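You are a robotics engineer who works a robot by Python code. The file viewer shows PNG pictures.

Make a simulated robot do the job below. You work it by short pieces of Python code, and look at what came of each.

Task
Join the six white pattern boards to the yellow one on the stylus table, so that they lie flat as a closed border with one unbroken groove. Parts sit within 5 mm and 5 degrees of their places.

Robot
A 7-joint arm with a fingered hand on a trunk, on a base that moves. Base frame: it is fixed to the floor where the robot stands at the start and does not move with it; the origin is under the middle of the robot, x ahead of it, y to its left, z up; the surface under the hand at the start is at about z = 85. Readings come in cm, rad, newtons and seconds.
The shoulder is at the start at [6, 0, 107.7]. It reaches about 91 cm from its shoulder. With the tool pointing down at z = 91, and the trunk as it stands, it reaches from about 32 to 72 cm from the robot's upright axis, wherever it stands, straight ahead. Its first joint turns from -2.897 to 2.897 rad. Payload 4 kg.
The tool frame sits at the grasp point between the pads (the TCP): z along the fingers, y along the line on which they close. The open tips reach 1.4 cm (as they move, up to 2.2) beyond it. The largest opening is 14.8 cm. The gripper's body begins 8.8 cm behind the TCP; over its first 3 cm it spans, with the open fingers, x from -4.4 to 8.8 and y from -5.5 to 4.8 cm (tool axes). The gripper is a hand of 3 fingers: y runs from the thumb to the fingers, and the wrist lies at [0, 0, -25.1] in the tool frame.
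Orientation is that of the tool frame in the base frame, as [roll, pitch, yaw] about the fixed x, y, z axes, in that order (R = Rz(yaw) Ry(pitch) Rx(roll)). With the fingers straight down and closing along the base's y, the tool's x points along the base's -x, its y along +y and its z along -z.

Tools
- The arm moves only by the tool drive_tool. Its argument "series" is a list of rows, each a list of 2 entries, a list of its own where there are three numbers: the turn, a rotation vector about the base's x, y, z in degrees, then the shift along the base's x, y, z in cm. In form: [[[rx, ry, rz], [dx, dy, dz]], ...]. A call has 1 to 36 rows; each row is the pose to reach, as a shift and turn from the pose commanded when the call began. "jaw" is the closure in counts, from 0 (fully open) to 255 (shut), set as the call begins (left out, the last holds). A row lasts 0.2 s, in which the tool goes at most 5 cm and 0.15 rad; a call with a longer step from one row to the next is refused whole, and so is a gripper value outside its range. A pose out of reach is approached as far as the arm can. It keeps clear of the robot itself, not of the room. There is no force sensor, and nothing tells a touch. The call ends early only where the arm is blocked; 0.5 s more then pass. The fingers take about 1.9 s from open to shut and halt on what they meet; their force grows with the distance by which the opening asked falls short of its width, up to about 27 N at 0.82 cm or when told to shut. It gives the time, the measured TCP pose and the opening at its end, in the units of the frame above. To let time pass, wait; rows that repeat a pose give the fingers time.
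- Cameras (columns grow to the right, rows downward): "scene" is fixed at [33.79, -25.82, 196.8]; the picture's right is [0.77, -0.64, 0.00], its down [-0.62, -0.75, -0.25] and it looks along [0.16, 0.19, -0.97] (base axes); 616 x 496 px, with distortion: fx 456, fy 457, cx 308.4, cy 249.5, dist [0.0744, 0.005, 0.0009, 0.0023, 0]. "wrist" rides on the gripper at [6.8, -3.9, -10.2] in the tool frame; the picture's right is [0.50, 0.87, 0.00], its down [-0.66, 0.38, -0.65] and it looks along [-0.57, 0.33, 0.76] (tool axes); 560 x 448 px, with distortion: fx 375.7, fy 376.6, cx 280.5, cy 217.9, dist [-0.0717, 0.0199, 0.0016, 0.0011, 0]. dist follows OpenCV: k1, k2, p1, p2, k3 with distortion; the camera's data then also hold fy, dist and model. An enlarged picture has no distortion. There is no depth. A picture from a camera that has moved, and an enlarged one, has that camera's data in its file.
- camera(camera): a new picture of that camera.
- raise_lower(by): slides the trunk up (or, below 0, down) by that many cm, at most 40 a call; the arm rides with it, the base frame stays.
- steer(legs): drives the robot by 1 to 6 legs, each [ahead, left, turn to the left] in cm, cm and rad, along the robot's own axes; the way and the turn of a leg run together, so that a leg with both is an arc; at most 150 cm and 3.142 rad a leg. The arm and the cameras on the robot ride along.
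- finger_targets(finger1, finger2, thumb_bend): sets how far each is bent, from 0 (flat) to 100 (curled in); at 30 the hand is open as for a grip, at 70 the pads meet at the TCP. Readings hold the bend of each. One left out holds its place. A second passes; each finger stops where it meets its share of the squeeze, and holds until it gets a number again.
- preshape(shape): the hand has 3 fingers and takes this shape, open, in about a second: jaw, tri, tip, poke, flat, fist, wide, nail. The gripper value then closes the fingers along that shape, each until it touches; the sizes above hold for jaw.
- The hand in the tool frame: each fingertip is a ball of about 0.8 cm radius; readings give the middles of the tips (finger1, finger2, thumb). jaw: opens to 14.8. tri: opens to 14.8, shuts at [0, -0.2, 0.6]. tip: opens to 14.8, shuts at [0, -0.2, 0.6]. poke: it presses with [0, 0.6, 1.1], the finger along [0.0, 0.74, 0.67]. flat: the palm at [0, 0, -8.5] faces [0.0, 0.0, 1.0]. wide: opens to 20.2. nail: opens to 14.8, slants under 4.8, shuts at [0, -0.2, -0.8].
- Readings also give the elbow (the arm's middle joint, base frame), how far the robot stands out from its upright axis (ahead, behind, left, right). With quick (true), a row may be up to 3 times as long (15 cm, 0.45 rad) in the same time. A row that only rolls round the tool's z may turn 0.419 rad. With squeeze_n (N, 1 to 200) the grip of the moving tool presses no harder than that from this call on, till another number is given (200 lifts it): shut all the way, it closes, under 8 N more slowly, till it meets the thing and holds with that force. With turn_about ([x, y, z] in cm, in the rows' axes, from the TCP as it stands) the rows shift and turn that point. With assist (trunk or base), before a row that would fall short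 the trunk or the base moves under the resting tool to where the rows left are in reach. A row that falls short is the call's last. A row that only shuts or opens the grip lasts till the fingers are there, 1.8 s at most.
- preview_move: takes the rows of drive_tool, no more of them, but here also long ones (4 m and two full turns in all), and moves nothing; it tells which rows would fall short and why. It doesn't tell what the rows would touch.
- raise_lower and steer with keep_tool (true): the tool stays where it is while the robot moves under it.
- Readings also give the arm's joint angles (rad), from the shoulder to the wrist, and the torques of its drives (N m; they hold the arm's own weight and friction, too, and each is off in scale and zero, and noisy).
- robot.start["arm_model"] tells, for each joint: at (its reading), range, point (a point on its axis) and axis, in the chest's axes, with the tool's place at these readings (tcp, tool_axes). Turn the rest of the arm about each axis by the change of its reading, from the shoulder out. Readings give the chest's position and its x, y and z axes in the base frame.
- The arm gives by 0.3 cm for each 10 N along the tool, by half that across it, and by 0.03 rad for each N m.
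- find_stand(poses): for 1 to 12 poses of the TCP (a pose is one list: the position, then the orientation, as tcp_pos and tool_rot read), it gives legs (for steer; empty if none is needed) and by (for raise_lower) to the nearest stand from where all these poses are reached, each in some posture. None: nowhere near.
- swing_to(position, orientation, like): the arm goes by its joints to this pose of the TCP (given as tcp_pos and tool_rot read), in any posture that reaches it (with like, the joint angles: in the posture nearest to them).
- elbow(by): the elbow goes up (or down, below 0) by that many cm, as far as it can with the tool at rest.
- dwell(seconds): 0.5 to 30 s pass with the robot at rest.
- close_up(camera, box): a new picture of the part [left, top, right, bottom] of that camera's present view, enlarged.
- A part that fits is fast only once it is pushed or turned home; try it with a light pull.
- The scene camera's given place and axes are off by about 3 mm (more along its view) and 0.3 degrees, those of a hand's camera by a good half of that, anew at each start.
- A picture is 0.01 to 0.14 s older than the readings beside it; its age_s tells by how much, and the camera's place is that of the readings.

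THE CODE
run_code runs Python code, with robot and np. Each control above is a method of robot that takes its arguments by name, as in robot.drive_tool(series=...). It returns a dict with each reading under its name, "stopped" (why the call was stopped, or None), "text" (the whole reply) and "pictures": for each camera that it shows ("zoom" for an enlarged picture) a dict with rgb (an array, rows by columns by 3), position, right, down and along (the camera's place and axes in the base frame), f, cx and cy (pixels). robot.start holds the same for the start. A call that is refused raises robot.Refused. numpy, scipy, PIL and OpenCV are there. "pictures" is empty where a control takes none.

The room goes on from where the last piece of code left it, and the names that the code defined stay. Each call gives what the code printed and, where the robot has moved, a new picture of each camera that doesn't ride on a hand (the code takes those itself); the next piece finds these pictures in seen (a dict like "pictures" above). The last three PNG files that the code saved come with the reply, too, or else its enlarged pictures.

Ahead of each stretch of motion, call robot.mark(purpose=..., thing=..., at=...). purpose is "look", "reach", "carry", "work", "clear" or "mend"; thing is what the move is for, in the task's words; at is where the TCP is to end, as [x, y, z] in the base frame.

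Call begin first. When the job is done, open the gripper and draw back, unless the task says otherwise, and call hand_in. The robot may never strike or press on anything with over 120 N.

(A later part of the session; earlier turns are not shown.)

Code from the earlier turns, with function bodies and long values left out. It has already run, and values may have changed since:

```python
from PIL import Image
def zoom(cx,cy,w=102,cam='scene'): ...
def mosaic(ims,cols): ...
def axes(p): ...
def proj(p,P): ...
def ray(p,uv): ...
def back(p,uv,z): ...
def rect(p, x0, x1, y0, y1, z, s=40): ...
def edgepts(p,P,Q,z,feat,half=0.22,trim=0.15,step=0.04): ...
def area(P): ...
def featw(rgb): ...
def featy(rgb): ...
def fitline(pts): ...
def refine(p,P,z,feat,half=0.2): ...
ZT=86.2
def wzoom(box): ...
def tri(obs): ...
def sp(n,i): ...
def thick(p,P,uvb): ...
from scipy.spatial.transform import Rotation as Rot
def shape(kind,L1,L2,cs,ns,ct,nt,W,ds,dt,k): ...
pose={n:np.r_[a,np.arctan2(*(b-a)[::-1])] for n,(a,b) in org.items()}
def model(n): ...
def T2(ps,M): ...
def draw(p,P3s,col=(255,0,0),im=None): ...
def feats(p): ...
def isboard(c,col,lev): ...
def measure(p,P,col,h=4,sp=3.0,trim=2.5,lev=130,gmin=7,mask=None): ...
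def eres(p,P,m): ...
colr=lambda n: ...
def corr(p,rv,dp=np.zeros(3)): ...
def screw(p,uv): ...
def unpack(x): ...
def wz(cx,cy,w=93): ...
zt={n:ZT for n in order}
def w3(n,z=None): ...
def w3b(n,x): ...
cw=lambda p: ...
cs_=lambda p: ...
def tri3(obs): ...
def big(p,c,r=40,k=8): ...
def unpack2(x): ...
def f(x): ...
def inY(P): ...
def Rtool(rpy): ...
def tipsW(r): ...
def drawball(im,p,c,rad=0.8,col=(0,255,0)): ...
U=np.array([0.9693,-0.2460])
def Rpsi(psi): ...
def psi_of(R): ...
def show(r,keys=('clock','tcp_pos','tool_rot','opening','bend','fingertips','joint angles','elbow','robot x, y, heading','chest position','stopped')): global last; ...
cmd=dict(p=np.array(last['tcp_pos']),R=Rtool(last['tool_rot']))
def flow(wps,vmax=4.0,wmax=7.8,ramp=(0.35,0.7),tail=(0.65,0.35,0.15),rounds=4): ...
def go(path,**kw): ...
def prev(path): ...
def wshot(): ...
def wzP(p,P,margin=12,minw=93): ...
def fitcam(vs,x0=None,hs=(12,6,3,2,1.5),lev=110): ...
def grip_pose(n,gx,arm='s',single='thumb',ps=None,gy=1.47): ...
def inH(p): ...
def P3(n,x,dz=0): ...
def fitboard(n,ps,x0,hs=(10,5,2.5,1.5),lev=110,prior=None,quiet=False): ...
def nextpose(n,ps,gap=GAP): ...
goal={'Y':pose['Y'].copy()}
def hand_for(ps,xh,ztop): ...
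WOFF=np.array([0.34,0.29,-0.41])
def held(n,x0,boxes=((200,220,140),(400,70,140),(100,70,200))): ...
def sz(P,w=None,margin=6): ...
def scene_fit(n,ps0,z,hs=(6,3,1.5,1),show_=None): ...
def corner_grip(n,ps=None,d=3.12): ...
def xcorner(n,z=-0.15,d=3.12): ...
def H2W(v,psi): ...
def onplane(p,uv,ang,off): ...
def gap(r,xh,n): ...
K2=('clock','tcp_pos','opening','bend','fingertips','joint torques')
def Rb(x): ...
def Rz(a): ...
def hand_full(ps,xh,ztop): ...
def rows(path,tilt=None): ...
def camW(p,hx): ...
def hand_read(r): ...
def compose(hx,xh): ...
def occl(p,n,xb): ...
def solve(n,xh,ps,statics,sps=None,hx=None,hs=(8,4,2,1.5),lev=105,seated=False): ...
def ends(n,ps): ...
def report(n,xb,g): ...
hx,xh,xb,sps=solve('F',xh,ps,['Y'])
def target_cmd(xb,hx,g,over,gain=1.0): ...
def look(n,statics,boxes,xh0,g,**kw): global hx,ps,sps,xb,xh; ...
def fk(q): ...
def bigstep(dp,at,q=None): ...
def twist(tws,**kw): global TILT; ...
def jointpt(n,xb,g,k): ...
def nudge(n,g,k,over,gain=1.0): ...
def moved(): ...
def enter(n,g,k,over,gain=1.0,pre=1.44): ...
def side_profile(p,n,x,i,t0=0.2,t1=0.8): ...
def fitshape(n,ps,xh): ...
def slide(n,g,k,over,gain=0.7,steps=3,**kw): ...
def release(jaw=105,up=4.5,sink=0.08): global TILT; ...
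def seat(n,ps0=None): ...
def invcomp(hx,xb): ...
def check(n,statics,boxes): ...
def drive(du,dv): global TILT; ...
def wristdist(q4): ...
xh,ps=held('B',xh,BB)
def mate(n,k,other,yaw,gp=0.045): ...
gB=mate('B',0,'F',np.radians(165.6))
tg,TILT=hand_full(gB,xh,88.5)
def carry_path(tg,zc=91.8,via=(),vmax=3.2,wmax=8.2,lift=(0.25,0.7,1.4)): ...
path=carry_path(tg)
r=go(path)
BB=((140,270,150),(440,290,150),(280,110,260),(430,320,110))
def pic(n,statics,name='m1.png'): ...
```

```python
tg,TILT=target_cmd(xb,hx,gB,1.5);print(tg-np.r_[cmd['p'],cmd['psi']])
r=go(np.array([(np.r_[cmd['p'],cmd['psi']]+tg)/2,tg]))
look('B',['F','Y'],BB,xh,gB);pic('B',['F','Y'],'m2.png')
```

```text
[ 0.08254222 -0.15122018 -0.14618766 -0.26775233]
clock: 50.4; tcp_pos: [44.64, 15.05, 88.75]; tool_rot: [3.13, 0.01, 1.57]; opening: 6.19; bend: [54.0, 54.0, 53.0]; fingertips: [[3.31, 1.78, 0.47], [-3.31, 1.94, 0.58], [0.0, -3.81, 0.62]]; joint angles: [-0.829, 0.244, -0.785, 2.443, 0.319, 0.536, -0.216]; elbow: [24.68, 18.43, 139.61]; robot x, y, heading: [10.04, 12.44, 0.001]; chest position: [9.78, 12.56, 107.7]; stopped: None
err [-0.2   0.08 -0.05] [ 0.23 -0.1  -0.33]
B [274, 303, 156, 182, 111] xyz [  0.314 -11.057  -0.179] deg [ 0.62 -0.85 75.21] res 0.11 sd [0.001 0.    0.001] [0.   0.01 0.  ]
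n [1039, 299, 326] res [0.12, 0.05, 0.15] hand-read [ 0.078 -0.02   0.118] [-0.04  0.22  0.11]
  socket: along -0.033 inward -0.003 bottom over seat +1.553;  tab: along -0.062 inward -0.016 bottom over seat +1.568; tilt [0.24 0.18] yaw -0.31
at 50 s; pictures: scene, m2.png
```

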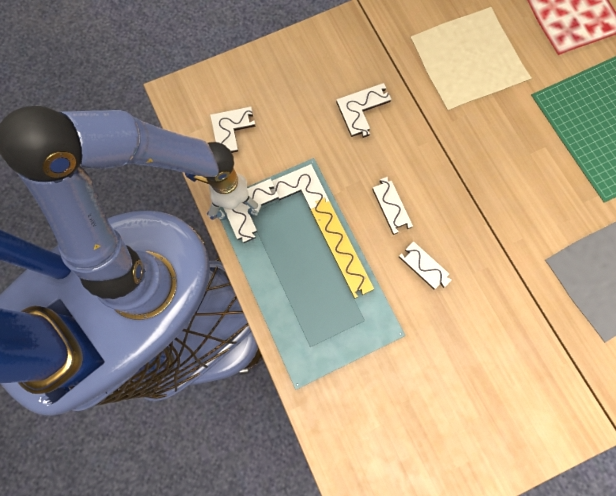

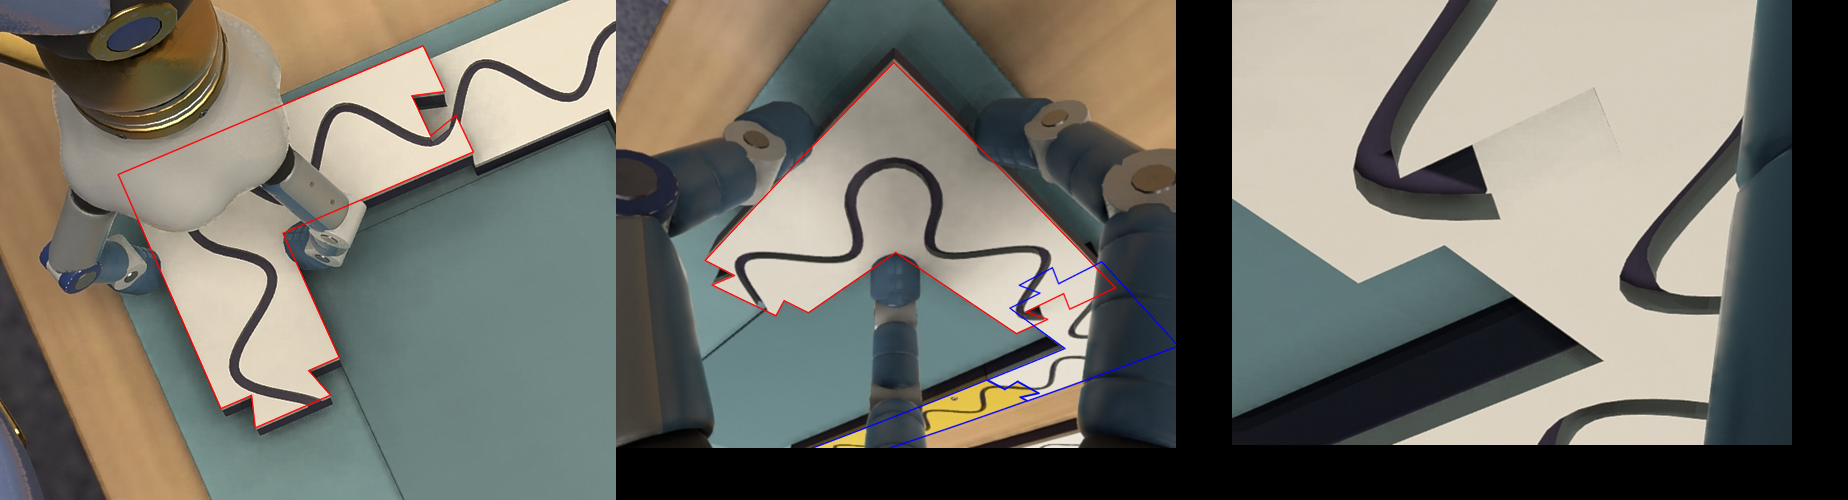

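```python
r=slide('B',gB,0,0.97,gain=0.8)
look('B',['F','Y'],BB,xh,gB);moved();pic('B',['F','Y'],'m3.png')
```

```text
dp [-0.026  0.004 -0.583]
clock: 51.5; tcp_pos: [44.62, 14.95, 88.2]; tool_rot: [3.13, 0.01, 1.57]; fingertips: [[3.31, 1.78, 0.47], [-3.31, 1.94, 0.58], [0.0, -3.81, 0.62]]; joint angles: [-0.805, 0.262, -0.764, 2.449, 0.349, 0.518, -0.246]; joint torques: [0.21, -7.97, -1.47, -4.17, 0.0, 0.02, -0.01]; stopped: None
B [287, 303, 188, 142, 152] xyz [  0.313 -11.057  -0.181] deg [ 0.63 -0.86 75.22] res 0.12 sd [0.001 0.    0.001] [0.   0.01 0.  ]
n [1086, 298, 288] res [0.13, 0.06, 0.1] hand-read [0.08  0.05  0.046] [-0.07  0.17  0.08]
  socket: along -0.025 inward +0.036 bottom over seat +0.939;  tab: along -0.028 inward -0.029 bottom over seat +0.946; tilt [0.23 0.14] yaw -0.35
moved [-0.018 -0.03  -0.622] [-0.03 -0.05 -0.03] joint miss [ 0.0013  0.001   0.0007  0.0008  0.0014 -0.0023 -0.0015]
at 51 s; pictures: scene, m3.png
```

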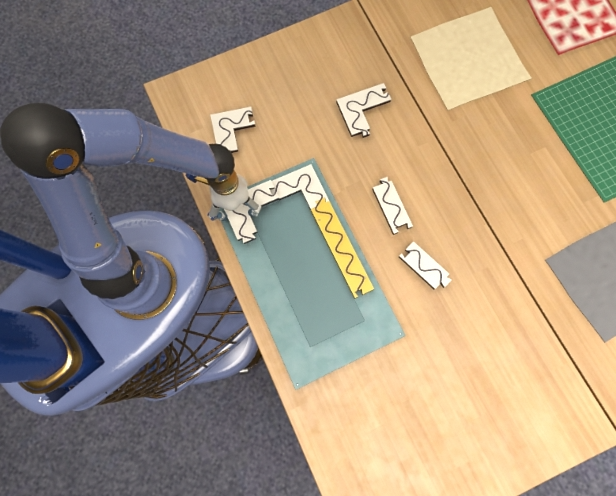

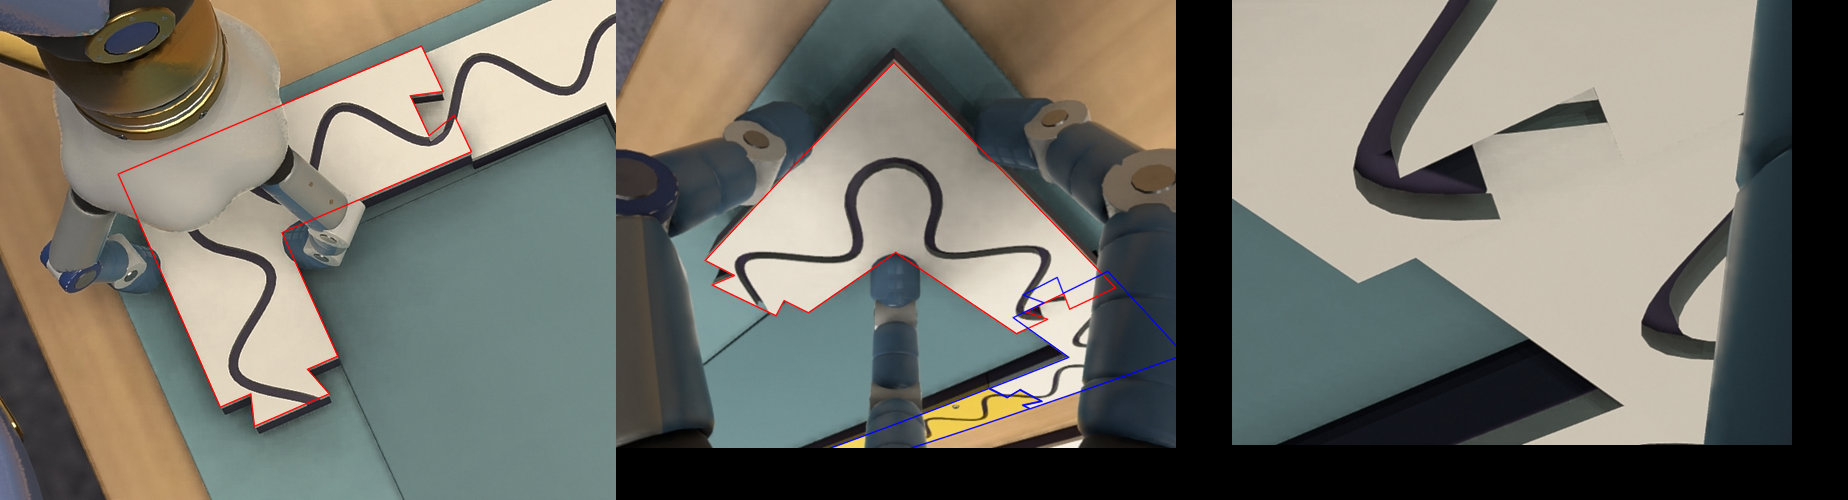

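```python
report('B',xb,goal['B'])
tg,TILT=target_cmd(xb,hx,goal['B'],0.48);c0=np.r_[cmd['p'],cmd['psi']];print(tg-c0)
r=go(np.array([c0+(tg-c0)*s for s in (0.33,0.67,1)]))
xs,p=scene_fit('F',pose['F'],zt['Y'],hs=(4,2,1.5,1));pose['F']=xs[[0,1,5]].copy();report('F',xs,goal['F'])
look('B',['F','Y'],BB,xh,goal['B']);pic('B',['F','Y'],'m1.png')
```

```text
socket: along -0.138 inward -0.096 bottom over seat +0.939;  tab: along -0.190 inward +0.060 bottom over seat +0.946; tilt [0.23 0.14] yaw -0.51
[-0.18055972 -0.13900781 -0.49201847  0.50666857]
clock: 52.6; tcp_pos: [44.5, 14.85, 87.75]; tool_rot: [3.127, 0.015, 1.58]; opening: 6.1; bend: [54.0, 54.0, 53.0]; fingertips: [[3.2, 1.76, 0.5], [-3.36, 1.9, 0.55], [0.06, -3.78, 0.54]]; joint angles: [-0.791, 0.272, -0.75, 2.459, 0.36, 0.496, -0.269]; elbow: [25.75, 19.04, 139.44]; robot x, y, heading: [10.04, 12.44, 0.001]; chest position: [9.78, 12.57, 107.7]; stopped: None
err [-0.14  0.01  0.02] [ 0.17 -0.13 -0.26]
F [314] xyz [64.32   1.983 86.802] deg [-0.   -0.   76.06] res 0.06 sd [0.002 0.002 0.   ] [0.   0.   0.02]
  socket: along -0.004 inward -0.060 bottom over seat -0.000;  tab: along -0.021 inward +0.056 bottom over seat -0.000; tilt [-0. -0.] yaw 0.3
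B [287, 303, 185, 170, 143] xyz [  0.238 -11.061  -0.216] deg [ 0.78 -1.12 74.98] res 0.12 sd [0.001 0.    0.001] [0.   0.01 0.  ]
n [1094, 295, 277] res [0.15, 0.06, 0.08] hand-read [ 0.022 -0.039 -0.011] [-0.14  0.14  0.04]
  socket: along -0.025 inward +0.109 bottom over seat +0.438;  tab: along +0.071 inward -0.008 bottom over seat +0.445; tilt [0.14 0.1 ] yaw -0.21
at 53 s; pictures: scene, m1.png
```

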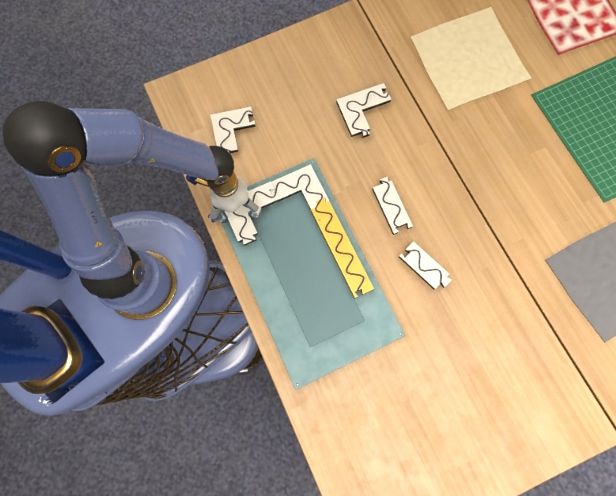

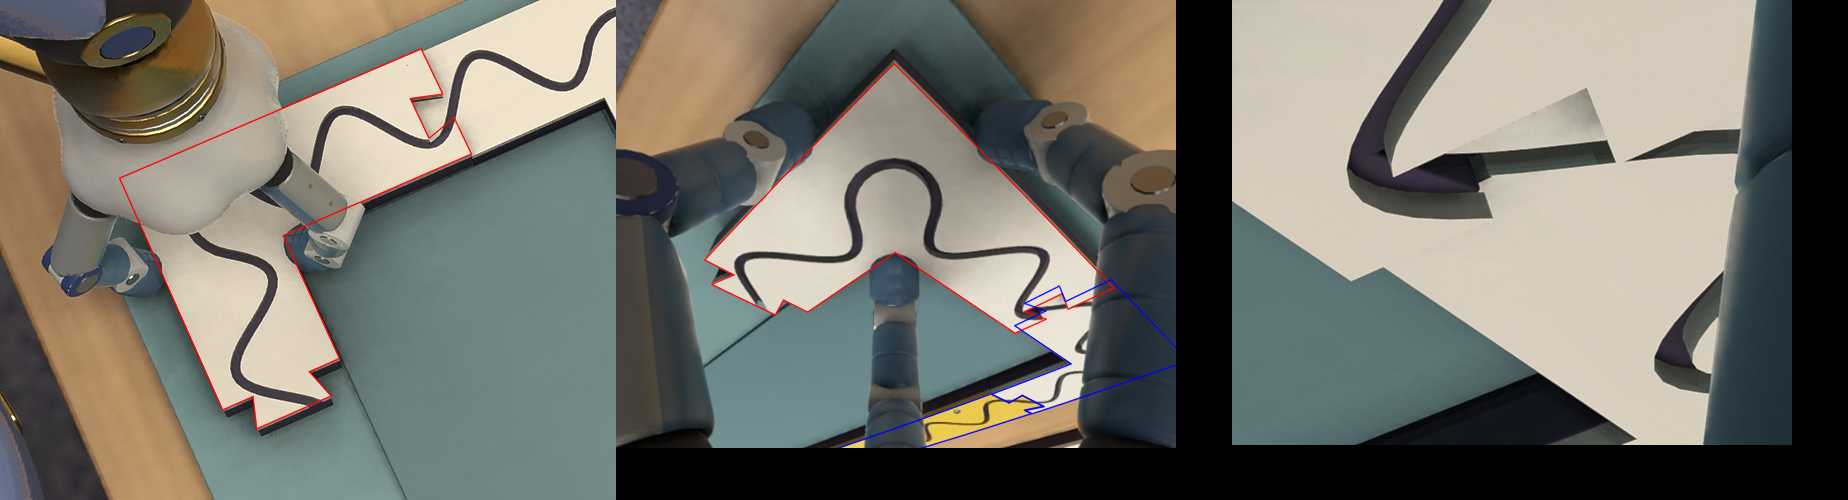

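```python
r=slide('B',goal['B'],0,0.03,gain=0.8)
look('B',['F','Y'],BB,xh,goal['B']);moved();print((P3('B',xb)[:,2]-zt['Y']).round(2));pic('B',['F','Y'],'m2.png')
```

```text
dp [ 0.002  0.09  -0.408]
clock: 53.6; tcp_pos: [44.46, 14.81, 87.38]; tool_rot: [3.127, 0.015, 1.582]; fingertips: [[3.2, 1.76, 0.5], [-3.36, 1.9, 0.55], [0.06, -3.78, 0.54]]; joint angles: [-0.778, 0.284, -0.735, 2.463, 0.379, 0.483, -0.283]; joint torques: [0.5, -7.36, -1.3, -3.66, 0.08, -0.03, 0.03]; stopped: None
B [278, 303, 146, 146, 82] xyz [  0.199 -11.06   -0.136] deg [ 0.38 -1.05 74.8 ] res 0.12 sd [0.001 0.    0.002] [0.   0.01 0.  ]
n [988, 291, 257] res [0.14, 0.06, 0.09] hand-read [ 0.057  0.041 -0.023] [-0.15  0.11 -0.06]
  socket: along -0.018 inward +0.100 bottom over seat +0.142;  tab: along +0.033 inward -0.038 bottom over seat +0.058; tilt [ 0.09 -0.34] yaw -0.36
moved [-0.005  0.04  -0.382] [-0.01 -0.03  0.02] joint miss [-0.0001 -0.0014 -0.0015  0.0007 -0.0018 -0.0002 -0.0001]
[0.15 0.08 0.05 0.05 0.05 0.06 0.07 0.07 0.09 0.14 0.14 0.14 0.14 0.15]
at 54 s; pictures: scene, m2.png
```

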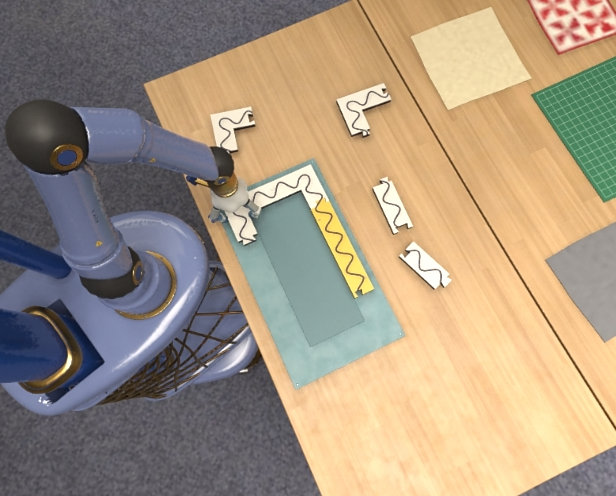

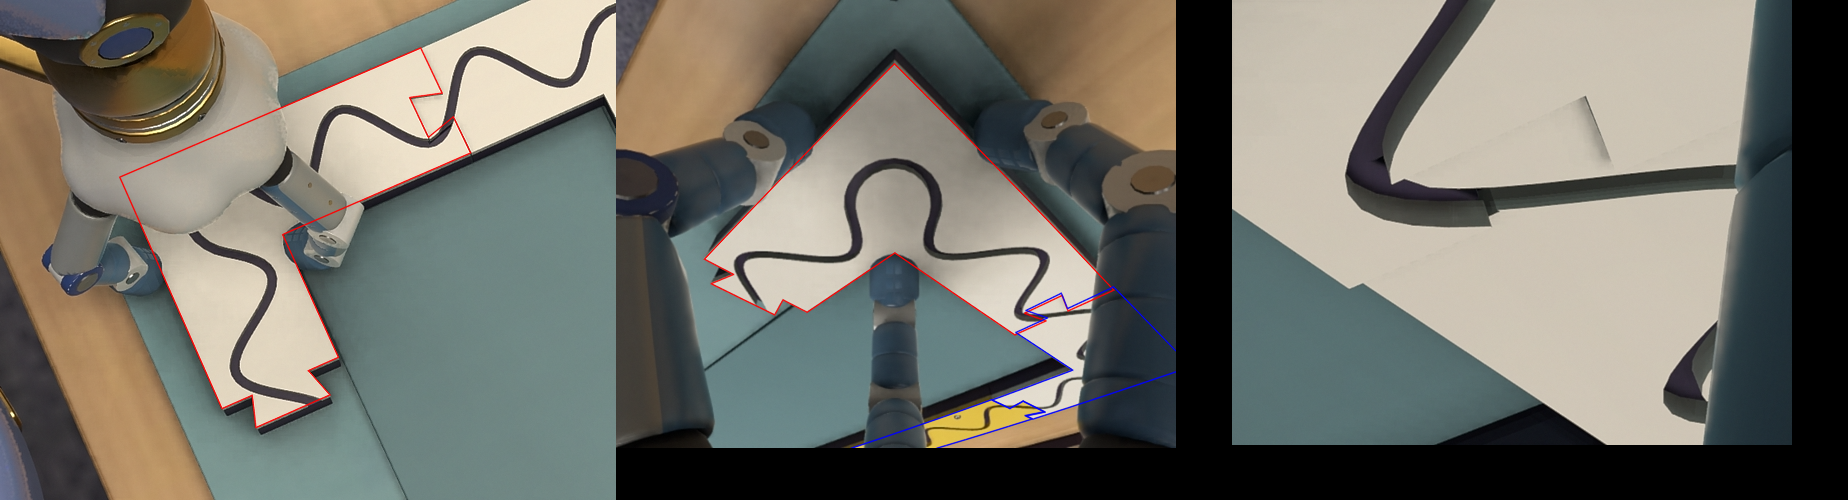

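```python
r=release(jaw=95,sink=0.04)
p,xs=seat('B',xb[[0,1,5]])
check('B',['F','Y'],((430,240,110),(160,190,110),(280,100,240),(420,330,160)))
xs,p2=scene_fit('F',pose['F'],zt['Y'],hs=(4,2,1.5,1));pose['F']=xs[[0,1,5]].copy();report('F',xs,goal['F'])
Image.fromarray(mosaic([p['rgb'],ps[0]['rgb'],ps[1]['rgb']],3)).save('m3.png')
print(wristdist(2.566),wristdist(2.46))
```

```text
clock: 56.6; tcp_pos: [44.48, 14.95, 91.82]; tool_rot: [3.127, 0.017, 1.58]; opening: 9.34; bend: [45.0, 45.0, 45.0]; fingertips: [[4.63, 2.78, 0.66], [-4.77, 2.79, 0.59], [0.01, -5.37, 0.63]]; joint angles: [-0.923, 0.127, -0.862, 2.426, 0.134, 0.625, -0.051]; elbow: [21.76, 16.03, 140.82]; robot x, y, heading: [10.05, 12.44, 0.001]; chest position: [9.78, 12.58, 107.7]; stopped: None
err [-0.16  0.02  0.  ] [ 0.06 -0.13 -0.26]
B [327] xyz [55.88  15.507 86.802] deg [ -0.     0.   165.45] res 0.06 sd [0.002 0.002 0.   ] [0.   0.   0.01]
  socket: along +0.032 inward +0.064 bottom over seat -0.000;  tab: along +0.007 inward -0.080 bottom over seat +0.000; tilt [-0.  0.] yaw -0.31
B [312, 254, 257, 300, 0] xyz [  0.296 -10.94   -4.839] deg [ 0.8  -0.87 74.97] res 0.18 sd [0.001 0.    0.001] [0.01 0.01 0.  ]
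n [1122, 327, 1056] res [0.17, 0.09, 0.2] hand-read [ 0.058 -0.043  0.093] [ 0.1   0.08 -0.02]
  socket: along +0.033 inward +0.060 bottom over seat +0.000;  tab: along +0.007 inward -0.077 bottom over seat +0.011; tilt [-0.07  0.01] yaw -0.28
top over Y [-0.   -0.    0.01  0.01  0.01  0.01  0.01  0.01  0.    0.    0.    0.   -0.   -0.  ]
F [357] xyz [64.317  1.986 86.802] deg [-0.   -0.   76.11] res 0.09 sd [0.002 0.002 0.   ] [0.   0.   0.02]
  socket: along -0.003 inward -0.056 bottom over seat +0.000;  tab: along -0.011 inward +0.064 bottom over seat -0.000; tilt [-0. -0.] yaw 0.35
25.764091498089428 28.96647263822334
at 57 s; pictures: scene, m3.png
```

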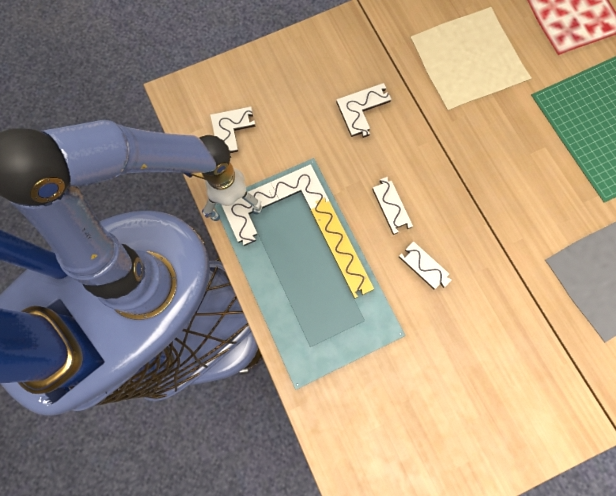

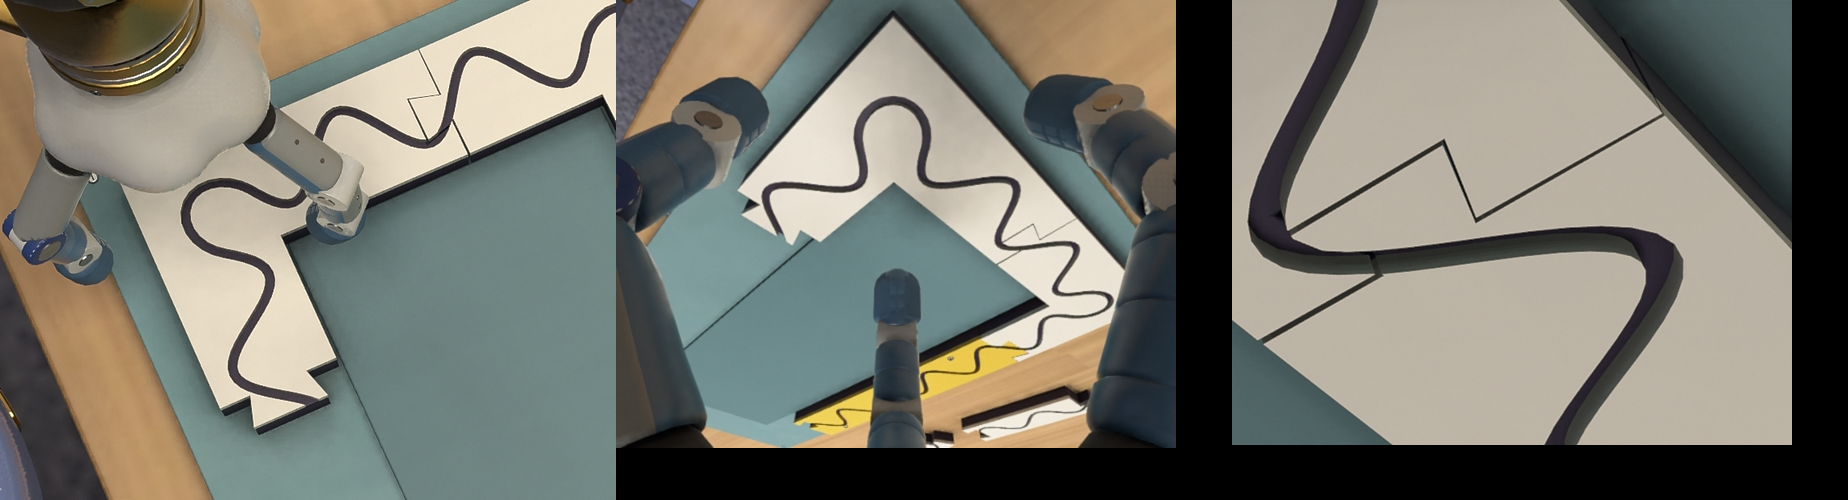

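```python
pose['B']=np.r_[xb[:2],xb[5]]
xs,p=scene_fit('D',pose['D'],ZT);pose['D']=xs[[0,1,5]].copy()
GX=dict(D=6.7,E=5.9)
c=T2(pose['D'],[GX['D'],1.42])-WOFF[:2];psi=np.degrees(pose['D'][2]);print(c,psi)
c2=T2(goal['D'],[GX['D'],1.42])-WOFF[:2];psi2=np.degrees(goal['D'][2])-360;print(c2,psi2)
TILT=np.eye(3)
big=np.array([[c[0],c[1],91.5,psi],[c[0],c[1],86.7,psi],[c[0],c[1],91.8,psi]]+[[*(c+(c2-c)*s),91.8,psi+(psi2-psi)*s] for s in (0.25,0.5,0.75,1)]+[[*c2,87.0,psi2],[*(c2-0.4*U),87.0,psi2-3]])
prev(big)
```

```text
D [311] xyz [ 76.386 -16.503  86.2  ] deg [ 0.    0.   72.17] res 0.04 sd [0.002 0.002 0.   ] [0.   0.   0.01]
[76.74608714 -9.9801483 ] 72.17070764994823
[39.14982121  1.03635602] -104.23939306464754
9 every row is in reach
fingertips at the last pose, as now bent (base frame): [[34.6, -2.6, 86.4], [37.4, 6.4, 86.4], [43.8, -0.5, 86.4]]
at 57 s; pictures: scene, 282_zoom.png
```

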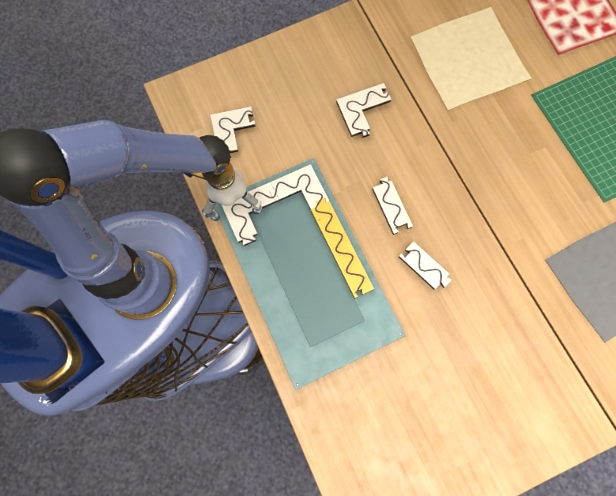

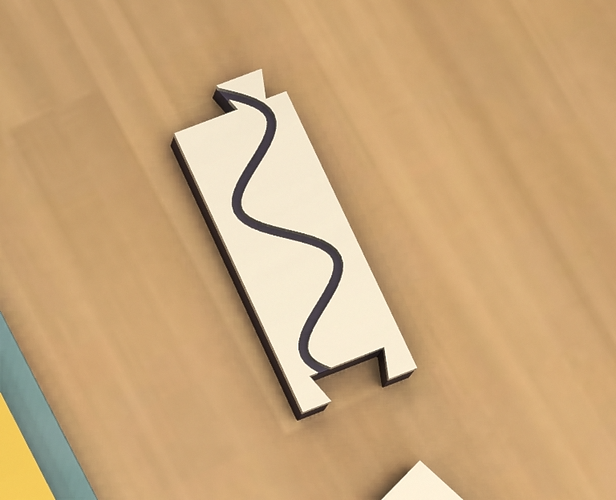

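```python
robot.mark(purpose='reach',thing='white straight pattern board',at=[round(c[0],2),round(c[1],2),86.7])
c=c+[0.08,0.1]
path=flow([[c[0]-1.5,c[1]+1.2,92,psi],[c[0],c[1],89.5,psi],[c[0],c[1],86.68,psi]],vmax=4,wmax=8,tail=(0.7,0.45,0.25,0.1));print(path.round(1)[-6:])
r=go(path)
BS=((200,220,140),(400,70,140),(200,70,200))
x0=np.array([-GX['D'],-1.42,-0.1,0,0,0]);xh,ps=held('D',x0,BS);gap(r,xh,'D')
Image.fromarray(draw(inH(ps[0]),[P3('D',xh)])).resize((1120,896)).save('w.png')
```

```text
[[72.  -6.1 91.6 74.3]
 [75.  -8.5 91.2 72.6]
 [76.6 -9.7 89.7 72.2]
 [76.8 -9.9 88.  72.2]
 [76.8 -9.9 87.1 72.2]
 [76.8 -9.9 86.7 72.2]]
clock: 59.9; tcp_pos: [76.75, -9.86, 86.6]; tool_rot: [3.14, -0.001, 1.256]; opening: 9.34; bend: [45.0, 45.0, 45.0]; fingertips: [[4.63, 2.78, 0.66], [-4.77, 2.79, 0.59], [0.01, -5.37, 0.63]]; joint angles: [0.169, 1.26, -0.651, 0.628, 0.632, 1.37, -0.225]; elbow: [47.69, 5.02, 114.87]; robot x, y, heading: [10.04, 12.44, 0.001]; chest position: [9.79, 12.57, 107.75]; stopped: None
err [-0.08  0.02 -0.08] [ 0.03 -0.1  -0.21]
D [276, 194, 0, 157] xyz [-6.725 -1.371 -0.007] deg [0.14 0.28 0.22] res 0.14 sd [0.002 0.    0.003] [0.05 0.02 0.  ]
  tip to edge, tip above top: [(1.45, -0.59), (1.43, -0.57), (1.49, -0.61)]
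at 60 s; pictures: scene, w.png
```

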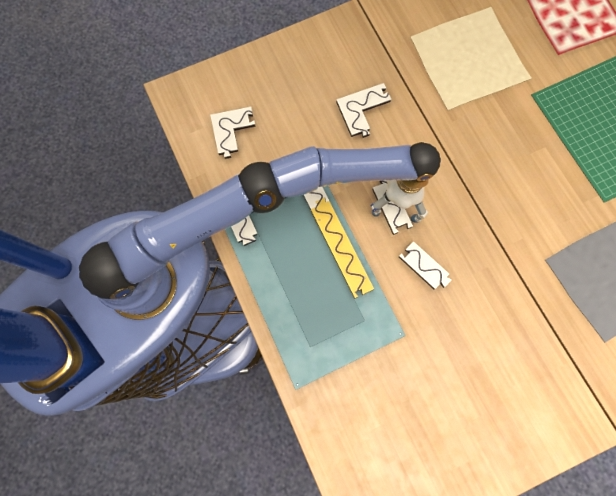

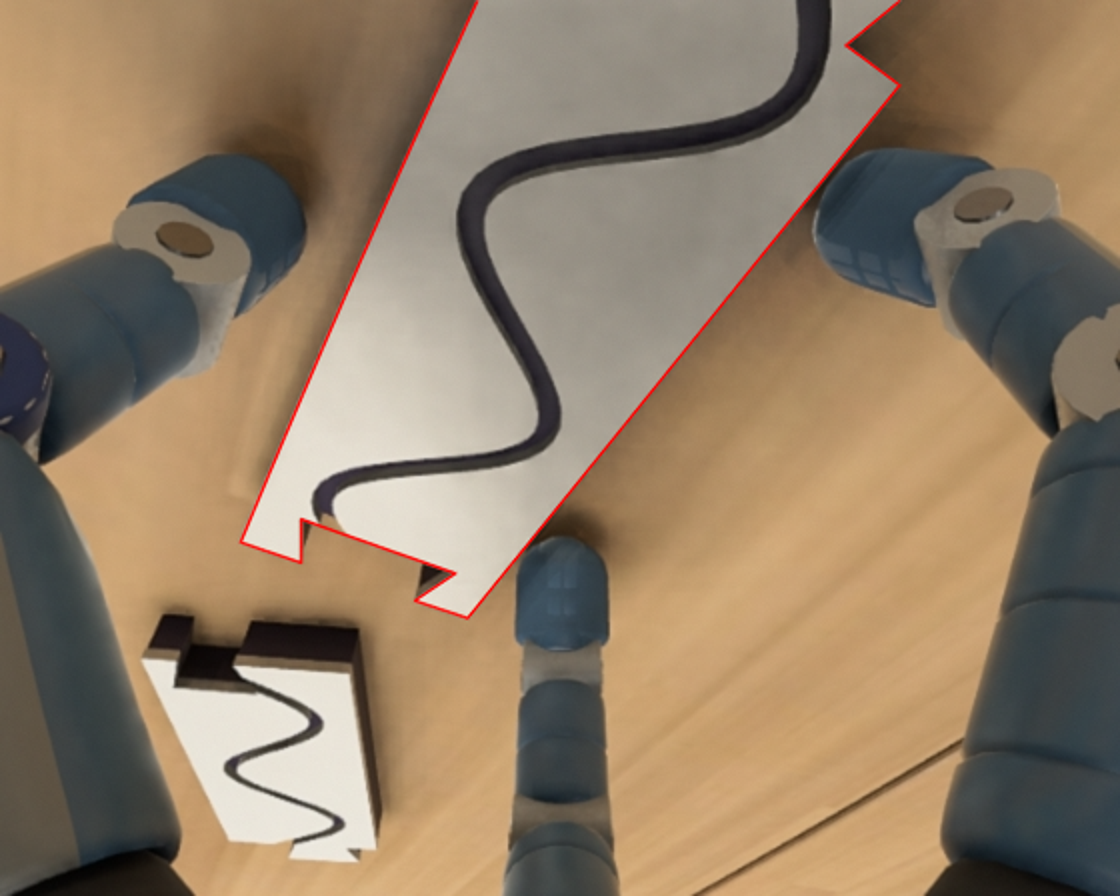

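```python
r=robot.drive_tool(series=[[[0,0,0],[0,0,0]]],jaw=148,squeeze_n=8);show(r,K2)
BS=((190,260,140),(420,50,120),(240,70,200))
xh,ps=held('D',xh,BS);gap(r,xh,'D')
Image.fromarray(draw(inH(ps[0]),[P3('D',xh)])).resize((1120,896)).save('w2.png')
```

```text
clock: 61.2; tcp_pos: [76.75, -9.86, 86.62]; opening: 6.48; bend: [55.0, 54.0, 51.0]; fingertips: [[3.12, 1.99, 0.54], [-3.13, 2.09, 0.49], [-0.06, -4.25, 0.68]]; joint torques: [0.4, -20.84, -2.68, -5.79, 0.03, 0.12, 0.04]
D [227, 364, 77, 101] xyz [-6.742 -1.421 -0.022] deg [-0.01  0.17  0.23] res 0.13 sd [0.    0.    0.001] [0.01 0.01 0.  ]
  tip to edge, tip above top: [(0.61, -0.49), (0.68, -0.46), (0.42, -0.64)]
at 61 s; pictures: scene, w2.png
```

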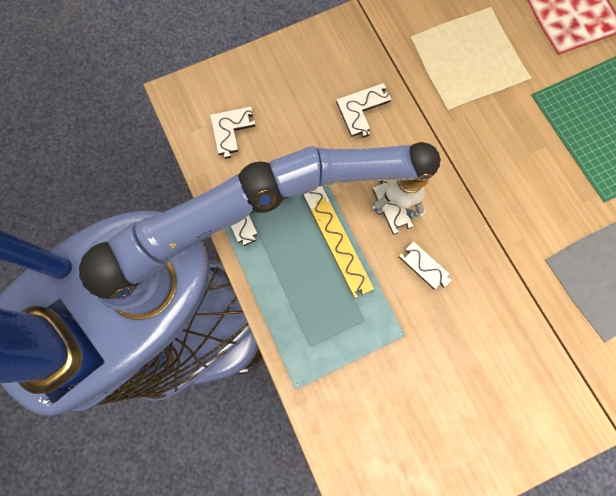

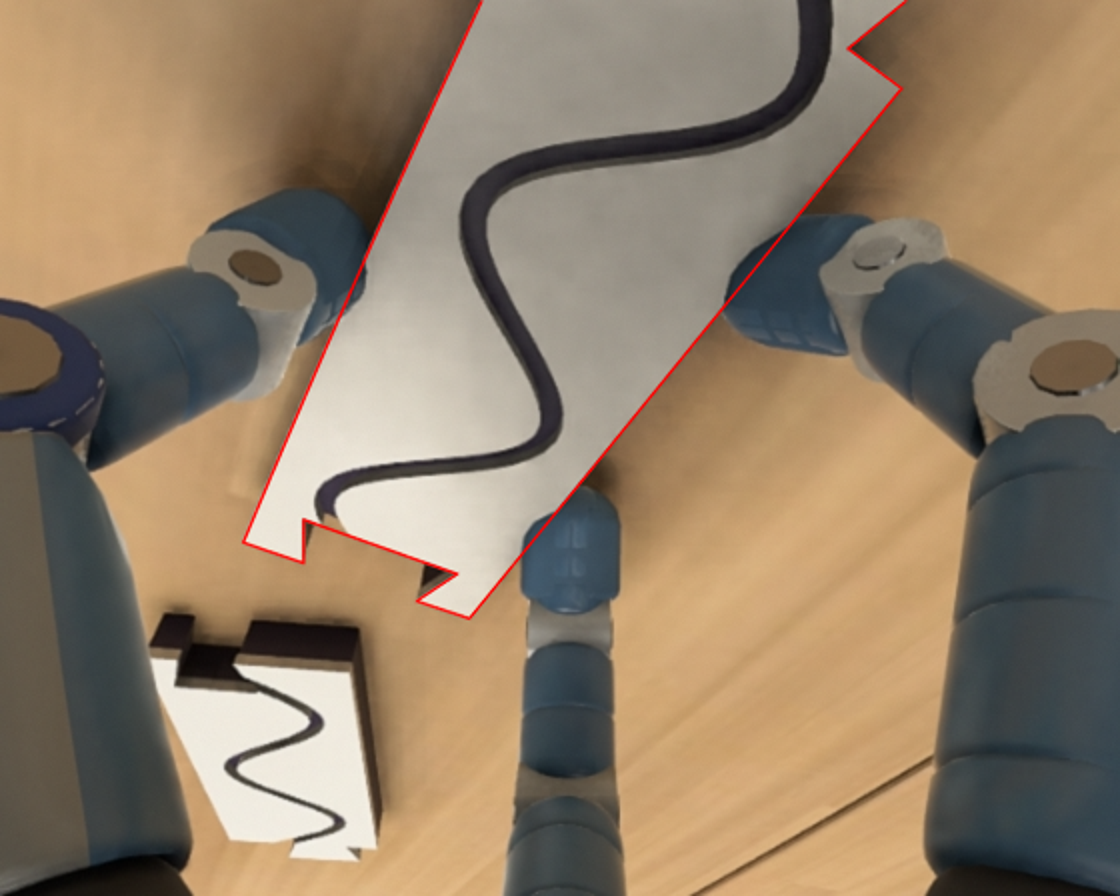

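```python
gD=mate('D',0,'B',np.radians(255.76))
tg,_=hand_full(gD,xh,88.5)
robot.mark(purpose='carry',thing='white straight pattern board',at=[round(tg[0],2),round(tg[1],2),87.2])
p=cmd['p'];r=go(np.array([[p[0],p[1],p[2]+dz,psi] for dz in (0.25,0.7,1.2)]))
xh,ps=held('D',xh,BS);gap(r,xh,'D')
Image.fromarray(draw(inH(ps[0]),[P3('D',xh)])).save('w.png')
```

```text
clock: 62.3; tcp_pos: [76.7, -9.93, 87.99]; tool_rot: [3.14, 0.001, 1.254]; opening: 6.47; bend: [55.0, 54.0, 51.0]; fingertips: [[3.23, 1.9, 0.67], [-3.25, 2.07, 0.5], [-0.06, -4.25, 0.68]]; joint angles: [0.173, 1.246, -0.651, 0.618, 0.627, 1.393, -0.222]; elbow: [47.5, 4.79, 115.62]; robot x, y, heading: [10.04, 12.44, 0.001]; chest position: [9.8, 12.56, 107.75]; stopped: None
err [-0.13 -0.05  0.11] [-0.08 -0.07 -0.32]
D [223, 364, 27, 127] xyz [-6.752 -1.339  0.002] deg [-0.11  0.7   0.18] res 0.13 sd [0.001 0.    0.001] [0.01 0.01 0.  ]
  tip to edge, tip above top: [(0.59, -0.55), (0.74, -0.46), (0.34, -0.59)]
at 62 s; pictures: scene, w.png
```

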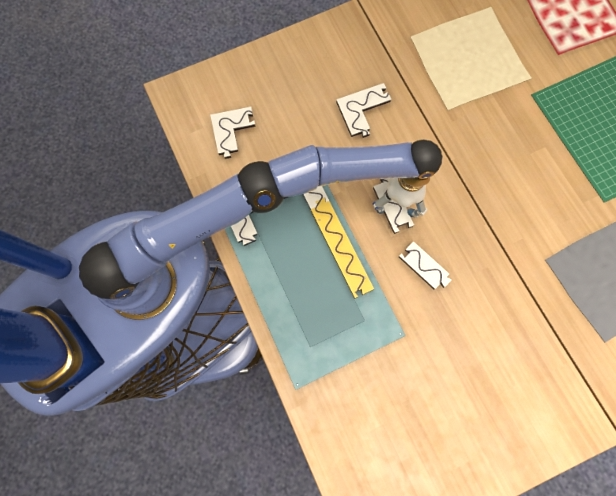

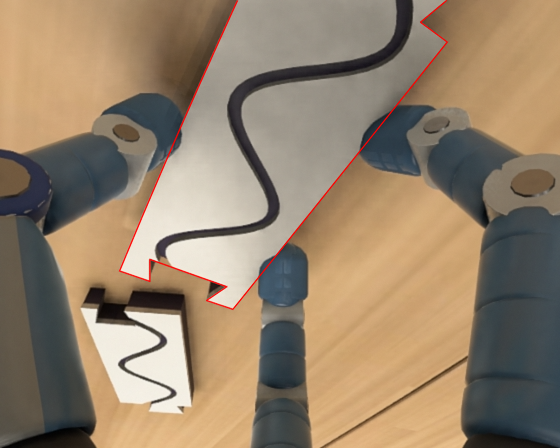

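```python
tg,TILT=hand_full(gD,xh,88.55);tg[3]-=360;tg[:2]+=[0.1,0.02];print(tg)
path=carry_path(tg,zc=91.5,lift=(0.5,));prev(path)
if 'every row' in robot.preview_move(series=rows(path))['text']:
    r=go(path)
    BS=((190,260,140),(420,50,120),(240,70,200),(170,320,170))
    look('D',['B','F'],BS,xh,gD);gap(r,xh,'D');pic('D',['B','F'])
```

```text
[  39.05618838    1.02683163   89.04323081 -104.42177803]
26 every row is in reach
fingertips at the last pose, as now bent (base frame): [[36.3, -1.5, 88.4], [37.8, 4.6, 88.5], [43.1, -0.1, 88.4]]
clock: 68.0; tcp_pos: [38.84, 1.01, 88.93]; tool_rot: [3.14, -0.011, -1.825]; opening: 6.49; bend: [55.0, 54.0, 51.0]; fingertips: [[3.14, 1.88, 0.5], [-3.24, 1.87, 0.58], [0.02, -4.43, 0.57]]; joint angles: [-0.869, 0.819, -1.585, 2.539, 1.07, 0.969, 1.878]; elbow: [34.17, 28.76, 130.52]; robot x, y, heading: [10.04, 12.44, 0.001]; chest position: [9.79, 12.57, 107.69]; stopped: None
err [-0.22 -0.02 -0.11] [ 0.12  0.18 -0.14]
D [204, 155, 203, 127, 96] xyz [-6.755 -1.272 -0.032] deg [-0.39  0.36  0.11] res 0.14 sd [0.    0.001 0.001] [0.02 0.01 0.  ]
n [825, 102, 381] res [0.15, 0.08, 0.09] hand-read [-0.093  0.143  0.084] [-0.07 -0.12 -0.  ]
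  socket: along -0.078 inward -0.165 bottom over seat +1.679;  tab: along -0.083 inward -0.217 bottom over seat +1.755; tilt [-0.21  0.4 ] yaw -0.22
  tip to edge, tip above top: [(0.63, -0.41), (0.61, -0.53), (0.47, -0.46)]
at 68 s; pictures: scene, m1.png
```

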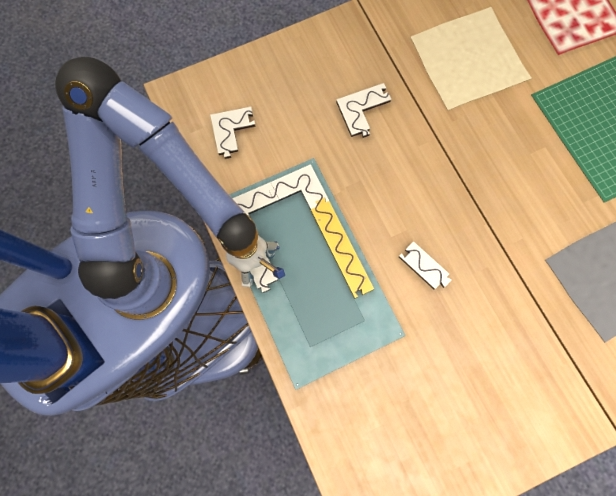

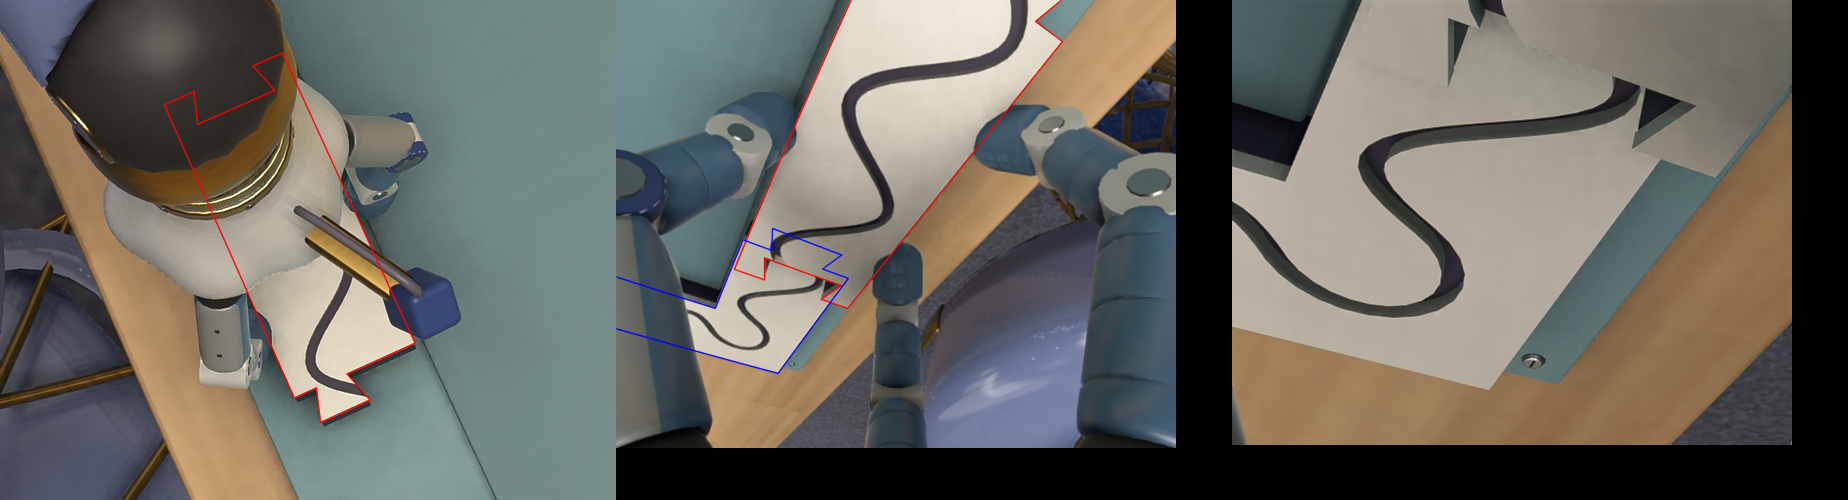

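```python
r=slide('D',gD,0,1.5,gain=1.0,steps=2)
look('D',['B','F'],BS,xh,gD);moved();pic('D',['B','F'],'m2.png')
```

```text
dp [ 0.141 -0.117 -0.179]
clock: 68.5; tcp_pos: [39.09, 0.99, 88.88]; tool_rot: [3.14, -0.011, -1.823]; fingertips: [[3.14, 1.88, 0.5], [-3.24, 1.87, 0.58], [0.02, -4.43, 0.57]]; joint angles: [-0.859, 0.82, -1.574, 2.532, 1.073, 0.969, 1.878]; joint torques: [0.64, -7.54, -4.37, -3.47, 0.09, -0.07, -0.03]; stopped: None
D [199, 151, 202, 127, 112] xyz [-6.755 -1.272 -0.031] deg [-0.4   0.36  0.11] res 0.13 sd [0.    0.    0.001] [0.02 0.01 0.  ]
n [827, 105, 347] res [0.16, 0.1, 0.09] hand-read [-0.15   0.04   0.024] [-0.01 -0.11 -0.08]
  socket: along -0.008 inward +0.048 bottom over seat +1.576;  tab: along -0.012 inward +0.005 bottom over seat +1.639; tilt [-0.15  0.41] yaw -0.18
moved [ 0.193 -0.124 -0.11 ] [0.06 0.01 0.04] joint miss [ 0.0001 -0.0003 -0.0015 -0.0027 -0.0031  0.003   0.0018]
at 69 s; pictures: scene, m2.png
```

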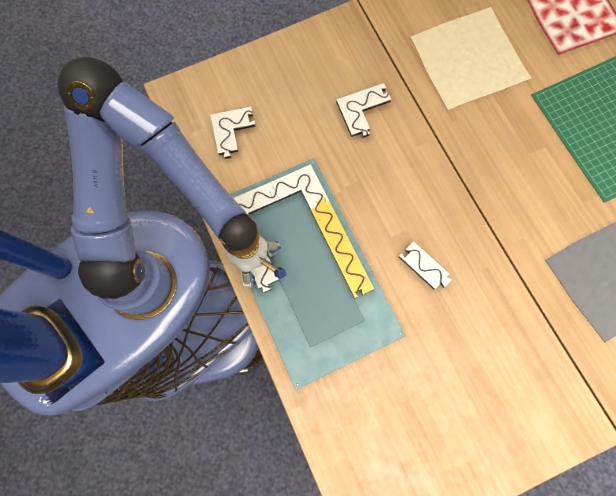

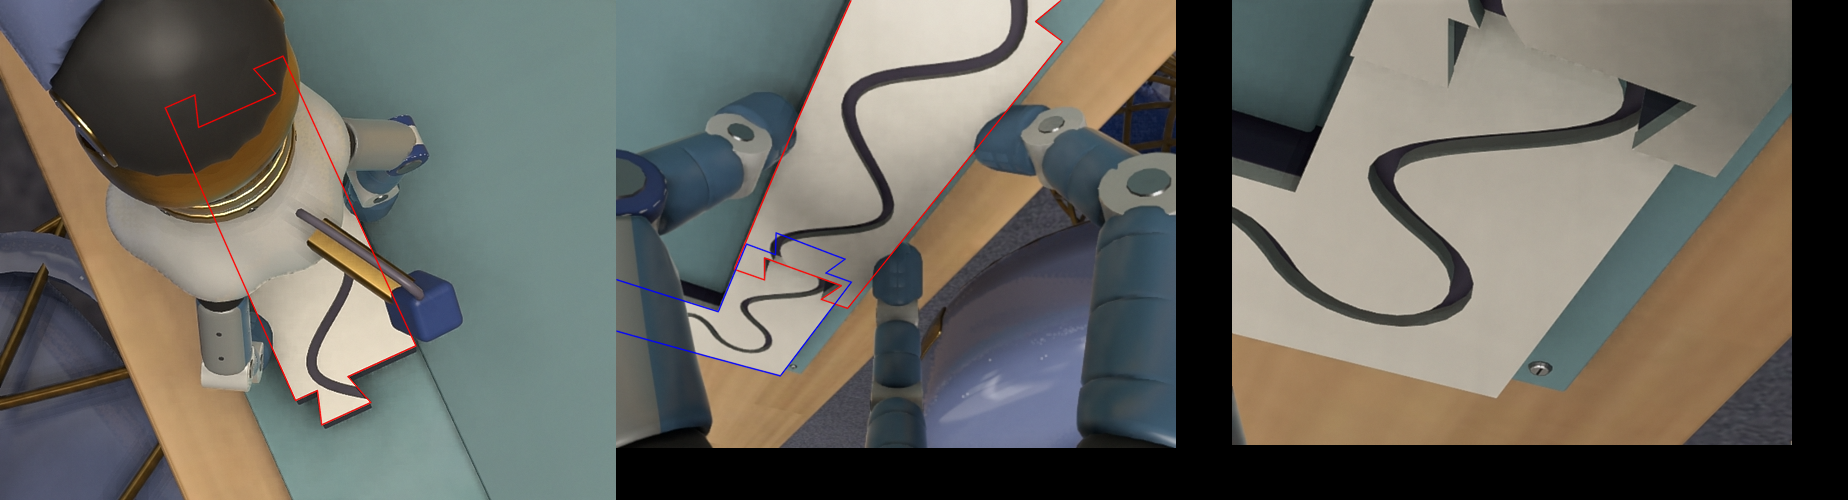

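```python
r=slide('D',gD,0,1.0,gain=0.9)
look('D',['B','F'],BS,xh,gD);moved();pic('D',['B','F'],'m3.png');report('D',xb,goal['D'])
```

```text
dp [-0.044  0.003 -0.576]
clock: 69.4; tcp_pos: [39.12, 0.79, 88.28]; tool_rot: [3.14, -0.009, -1.825]; fingertips: [[3.14, 1.88, 0.5], [-3.24, 1.87, 0.58], [0.02, -4.43, 0.57]]; joint angles: [-0.838, 0.82, -1.543, 2.538, 1.096, 0.951, 1.861]; joint torques: [0.02, -7.99, -4.79, -2.95, 0.06, -0.04, -0.01]; stopped: None
D [208, 163, 203, 127, 112] xyz [-6.755 -1.27  -0.031] deg [-0.41  0.36  0.1 ] res 0.12 sd [0.    0.    0.001] [0.02 0.01 0.  ]
n [859, 102, 366] res [0.15, 0.1, 0.07] hand-read [-0.208  0.215 -0.032] [-0.13  0.05  0.05]
  socket: along +0.023 inward +0.023 bottom over seat +0.911;  tab: along +0.020 inward -0.018 bottom over seat +0.986; tilt [-0.15  0.56] yaw -0.18
moved [-0.028 -0.025 -0.657] [-0.01  0.13  0.01] joint miss [ 0.0039  0.002   0.0051 -0.0019  0.001  -0.0004  0.0002]
  socket: along +0.044 inward -0.054 bottom over seat +0.911;  tab: along +0.040 inward -0.096 bottom over seat +0.986; tilt [-0.15  0.56] yaw -0.18
at 69 s; pictures: scene, m3.png
```

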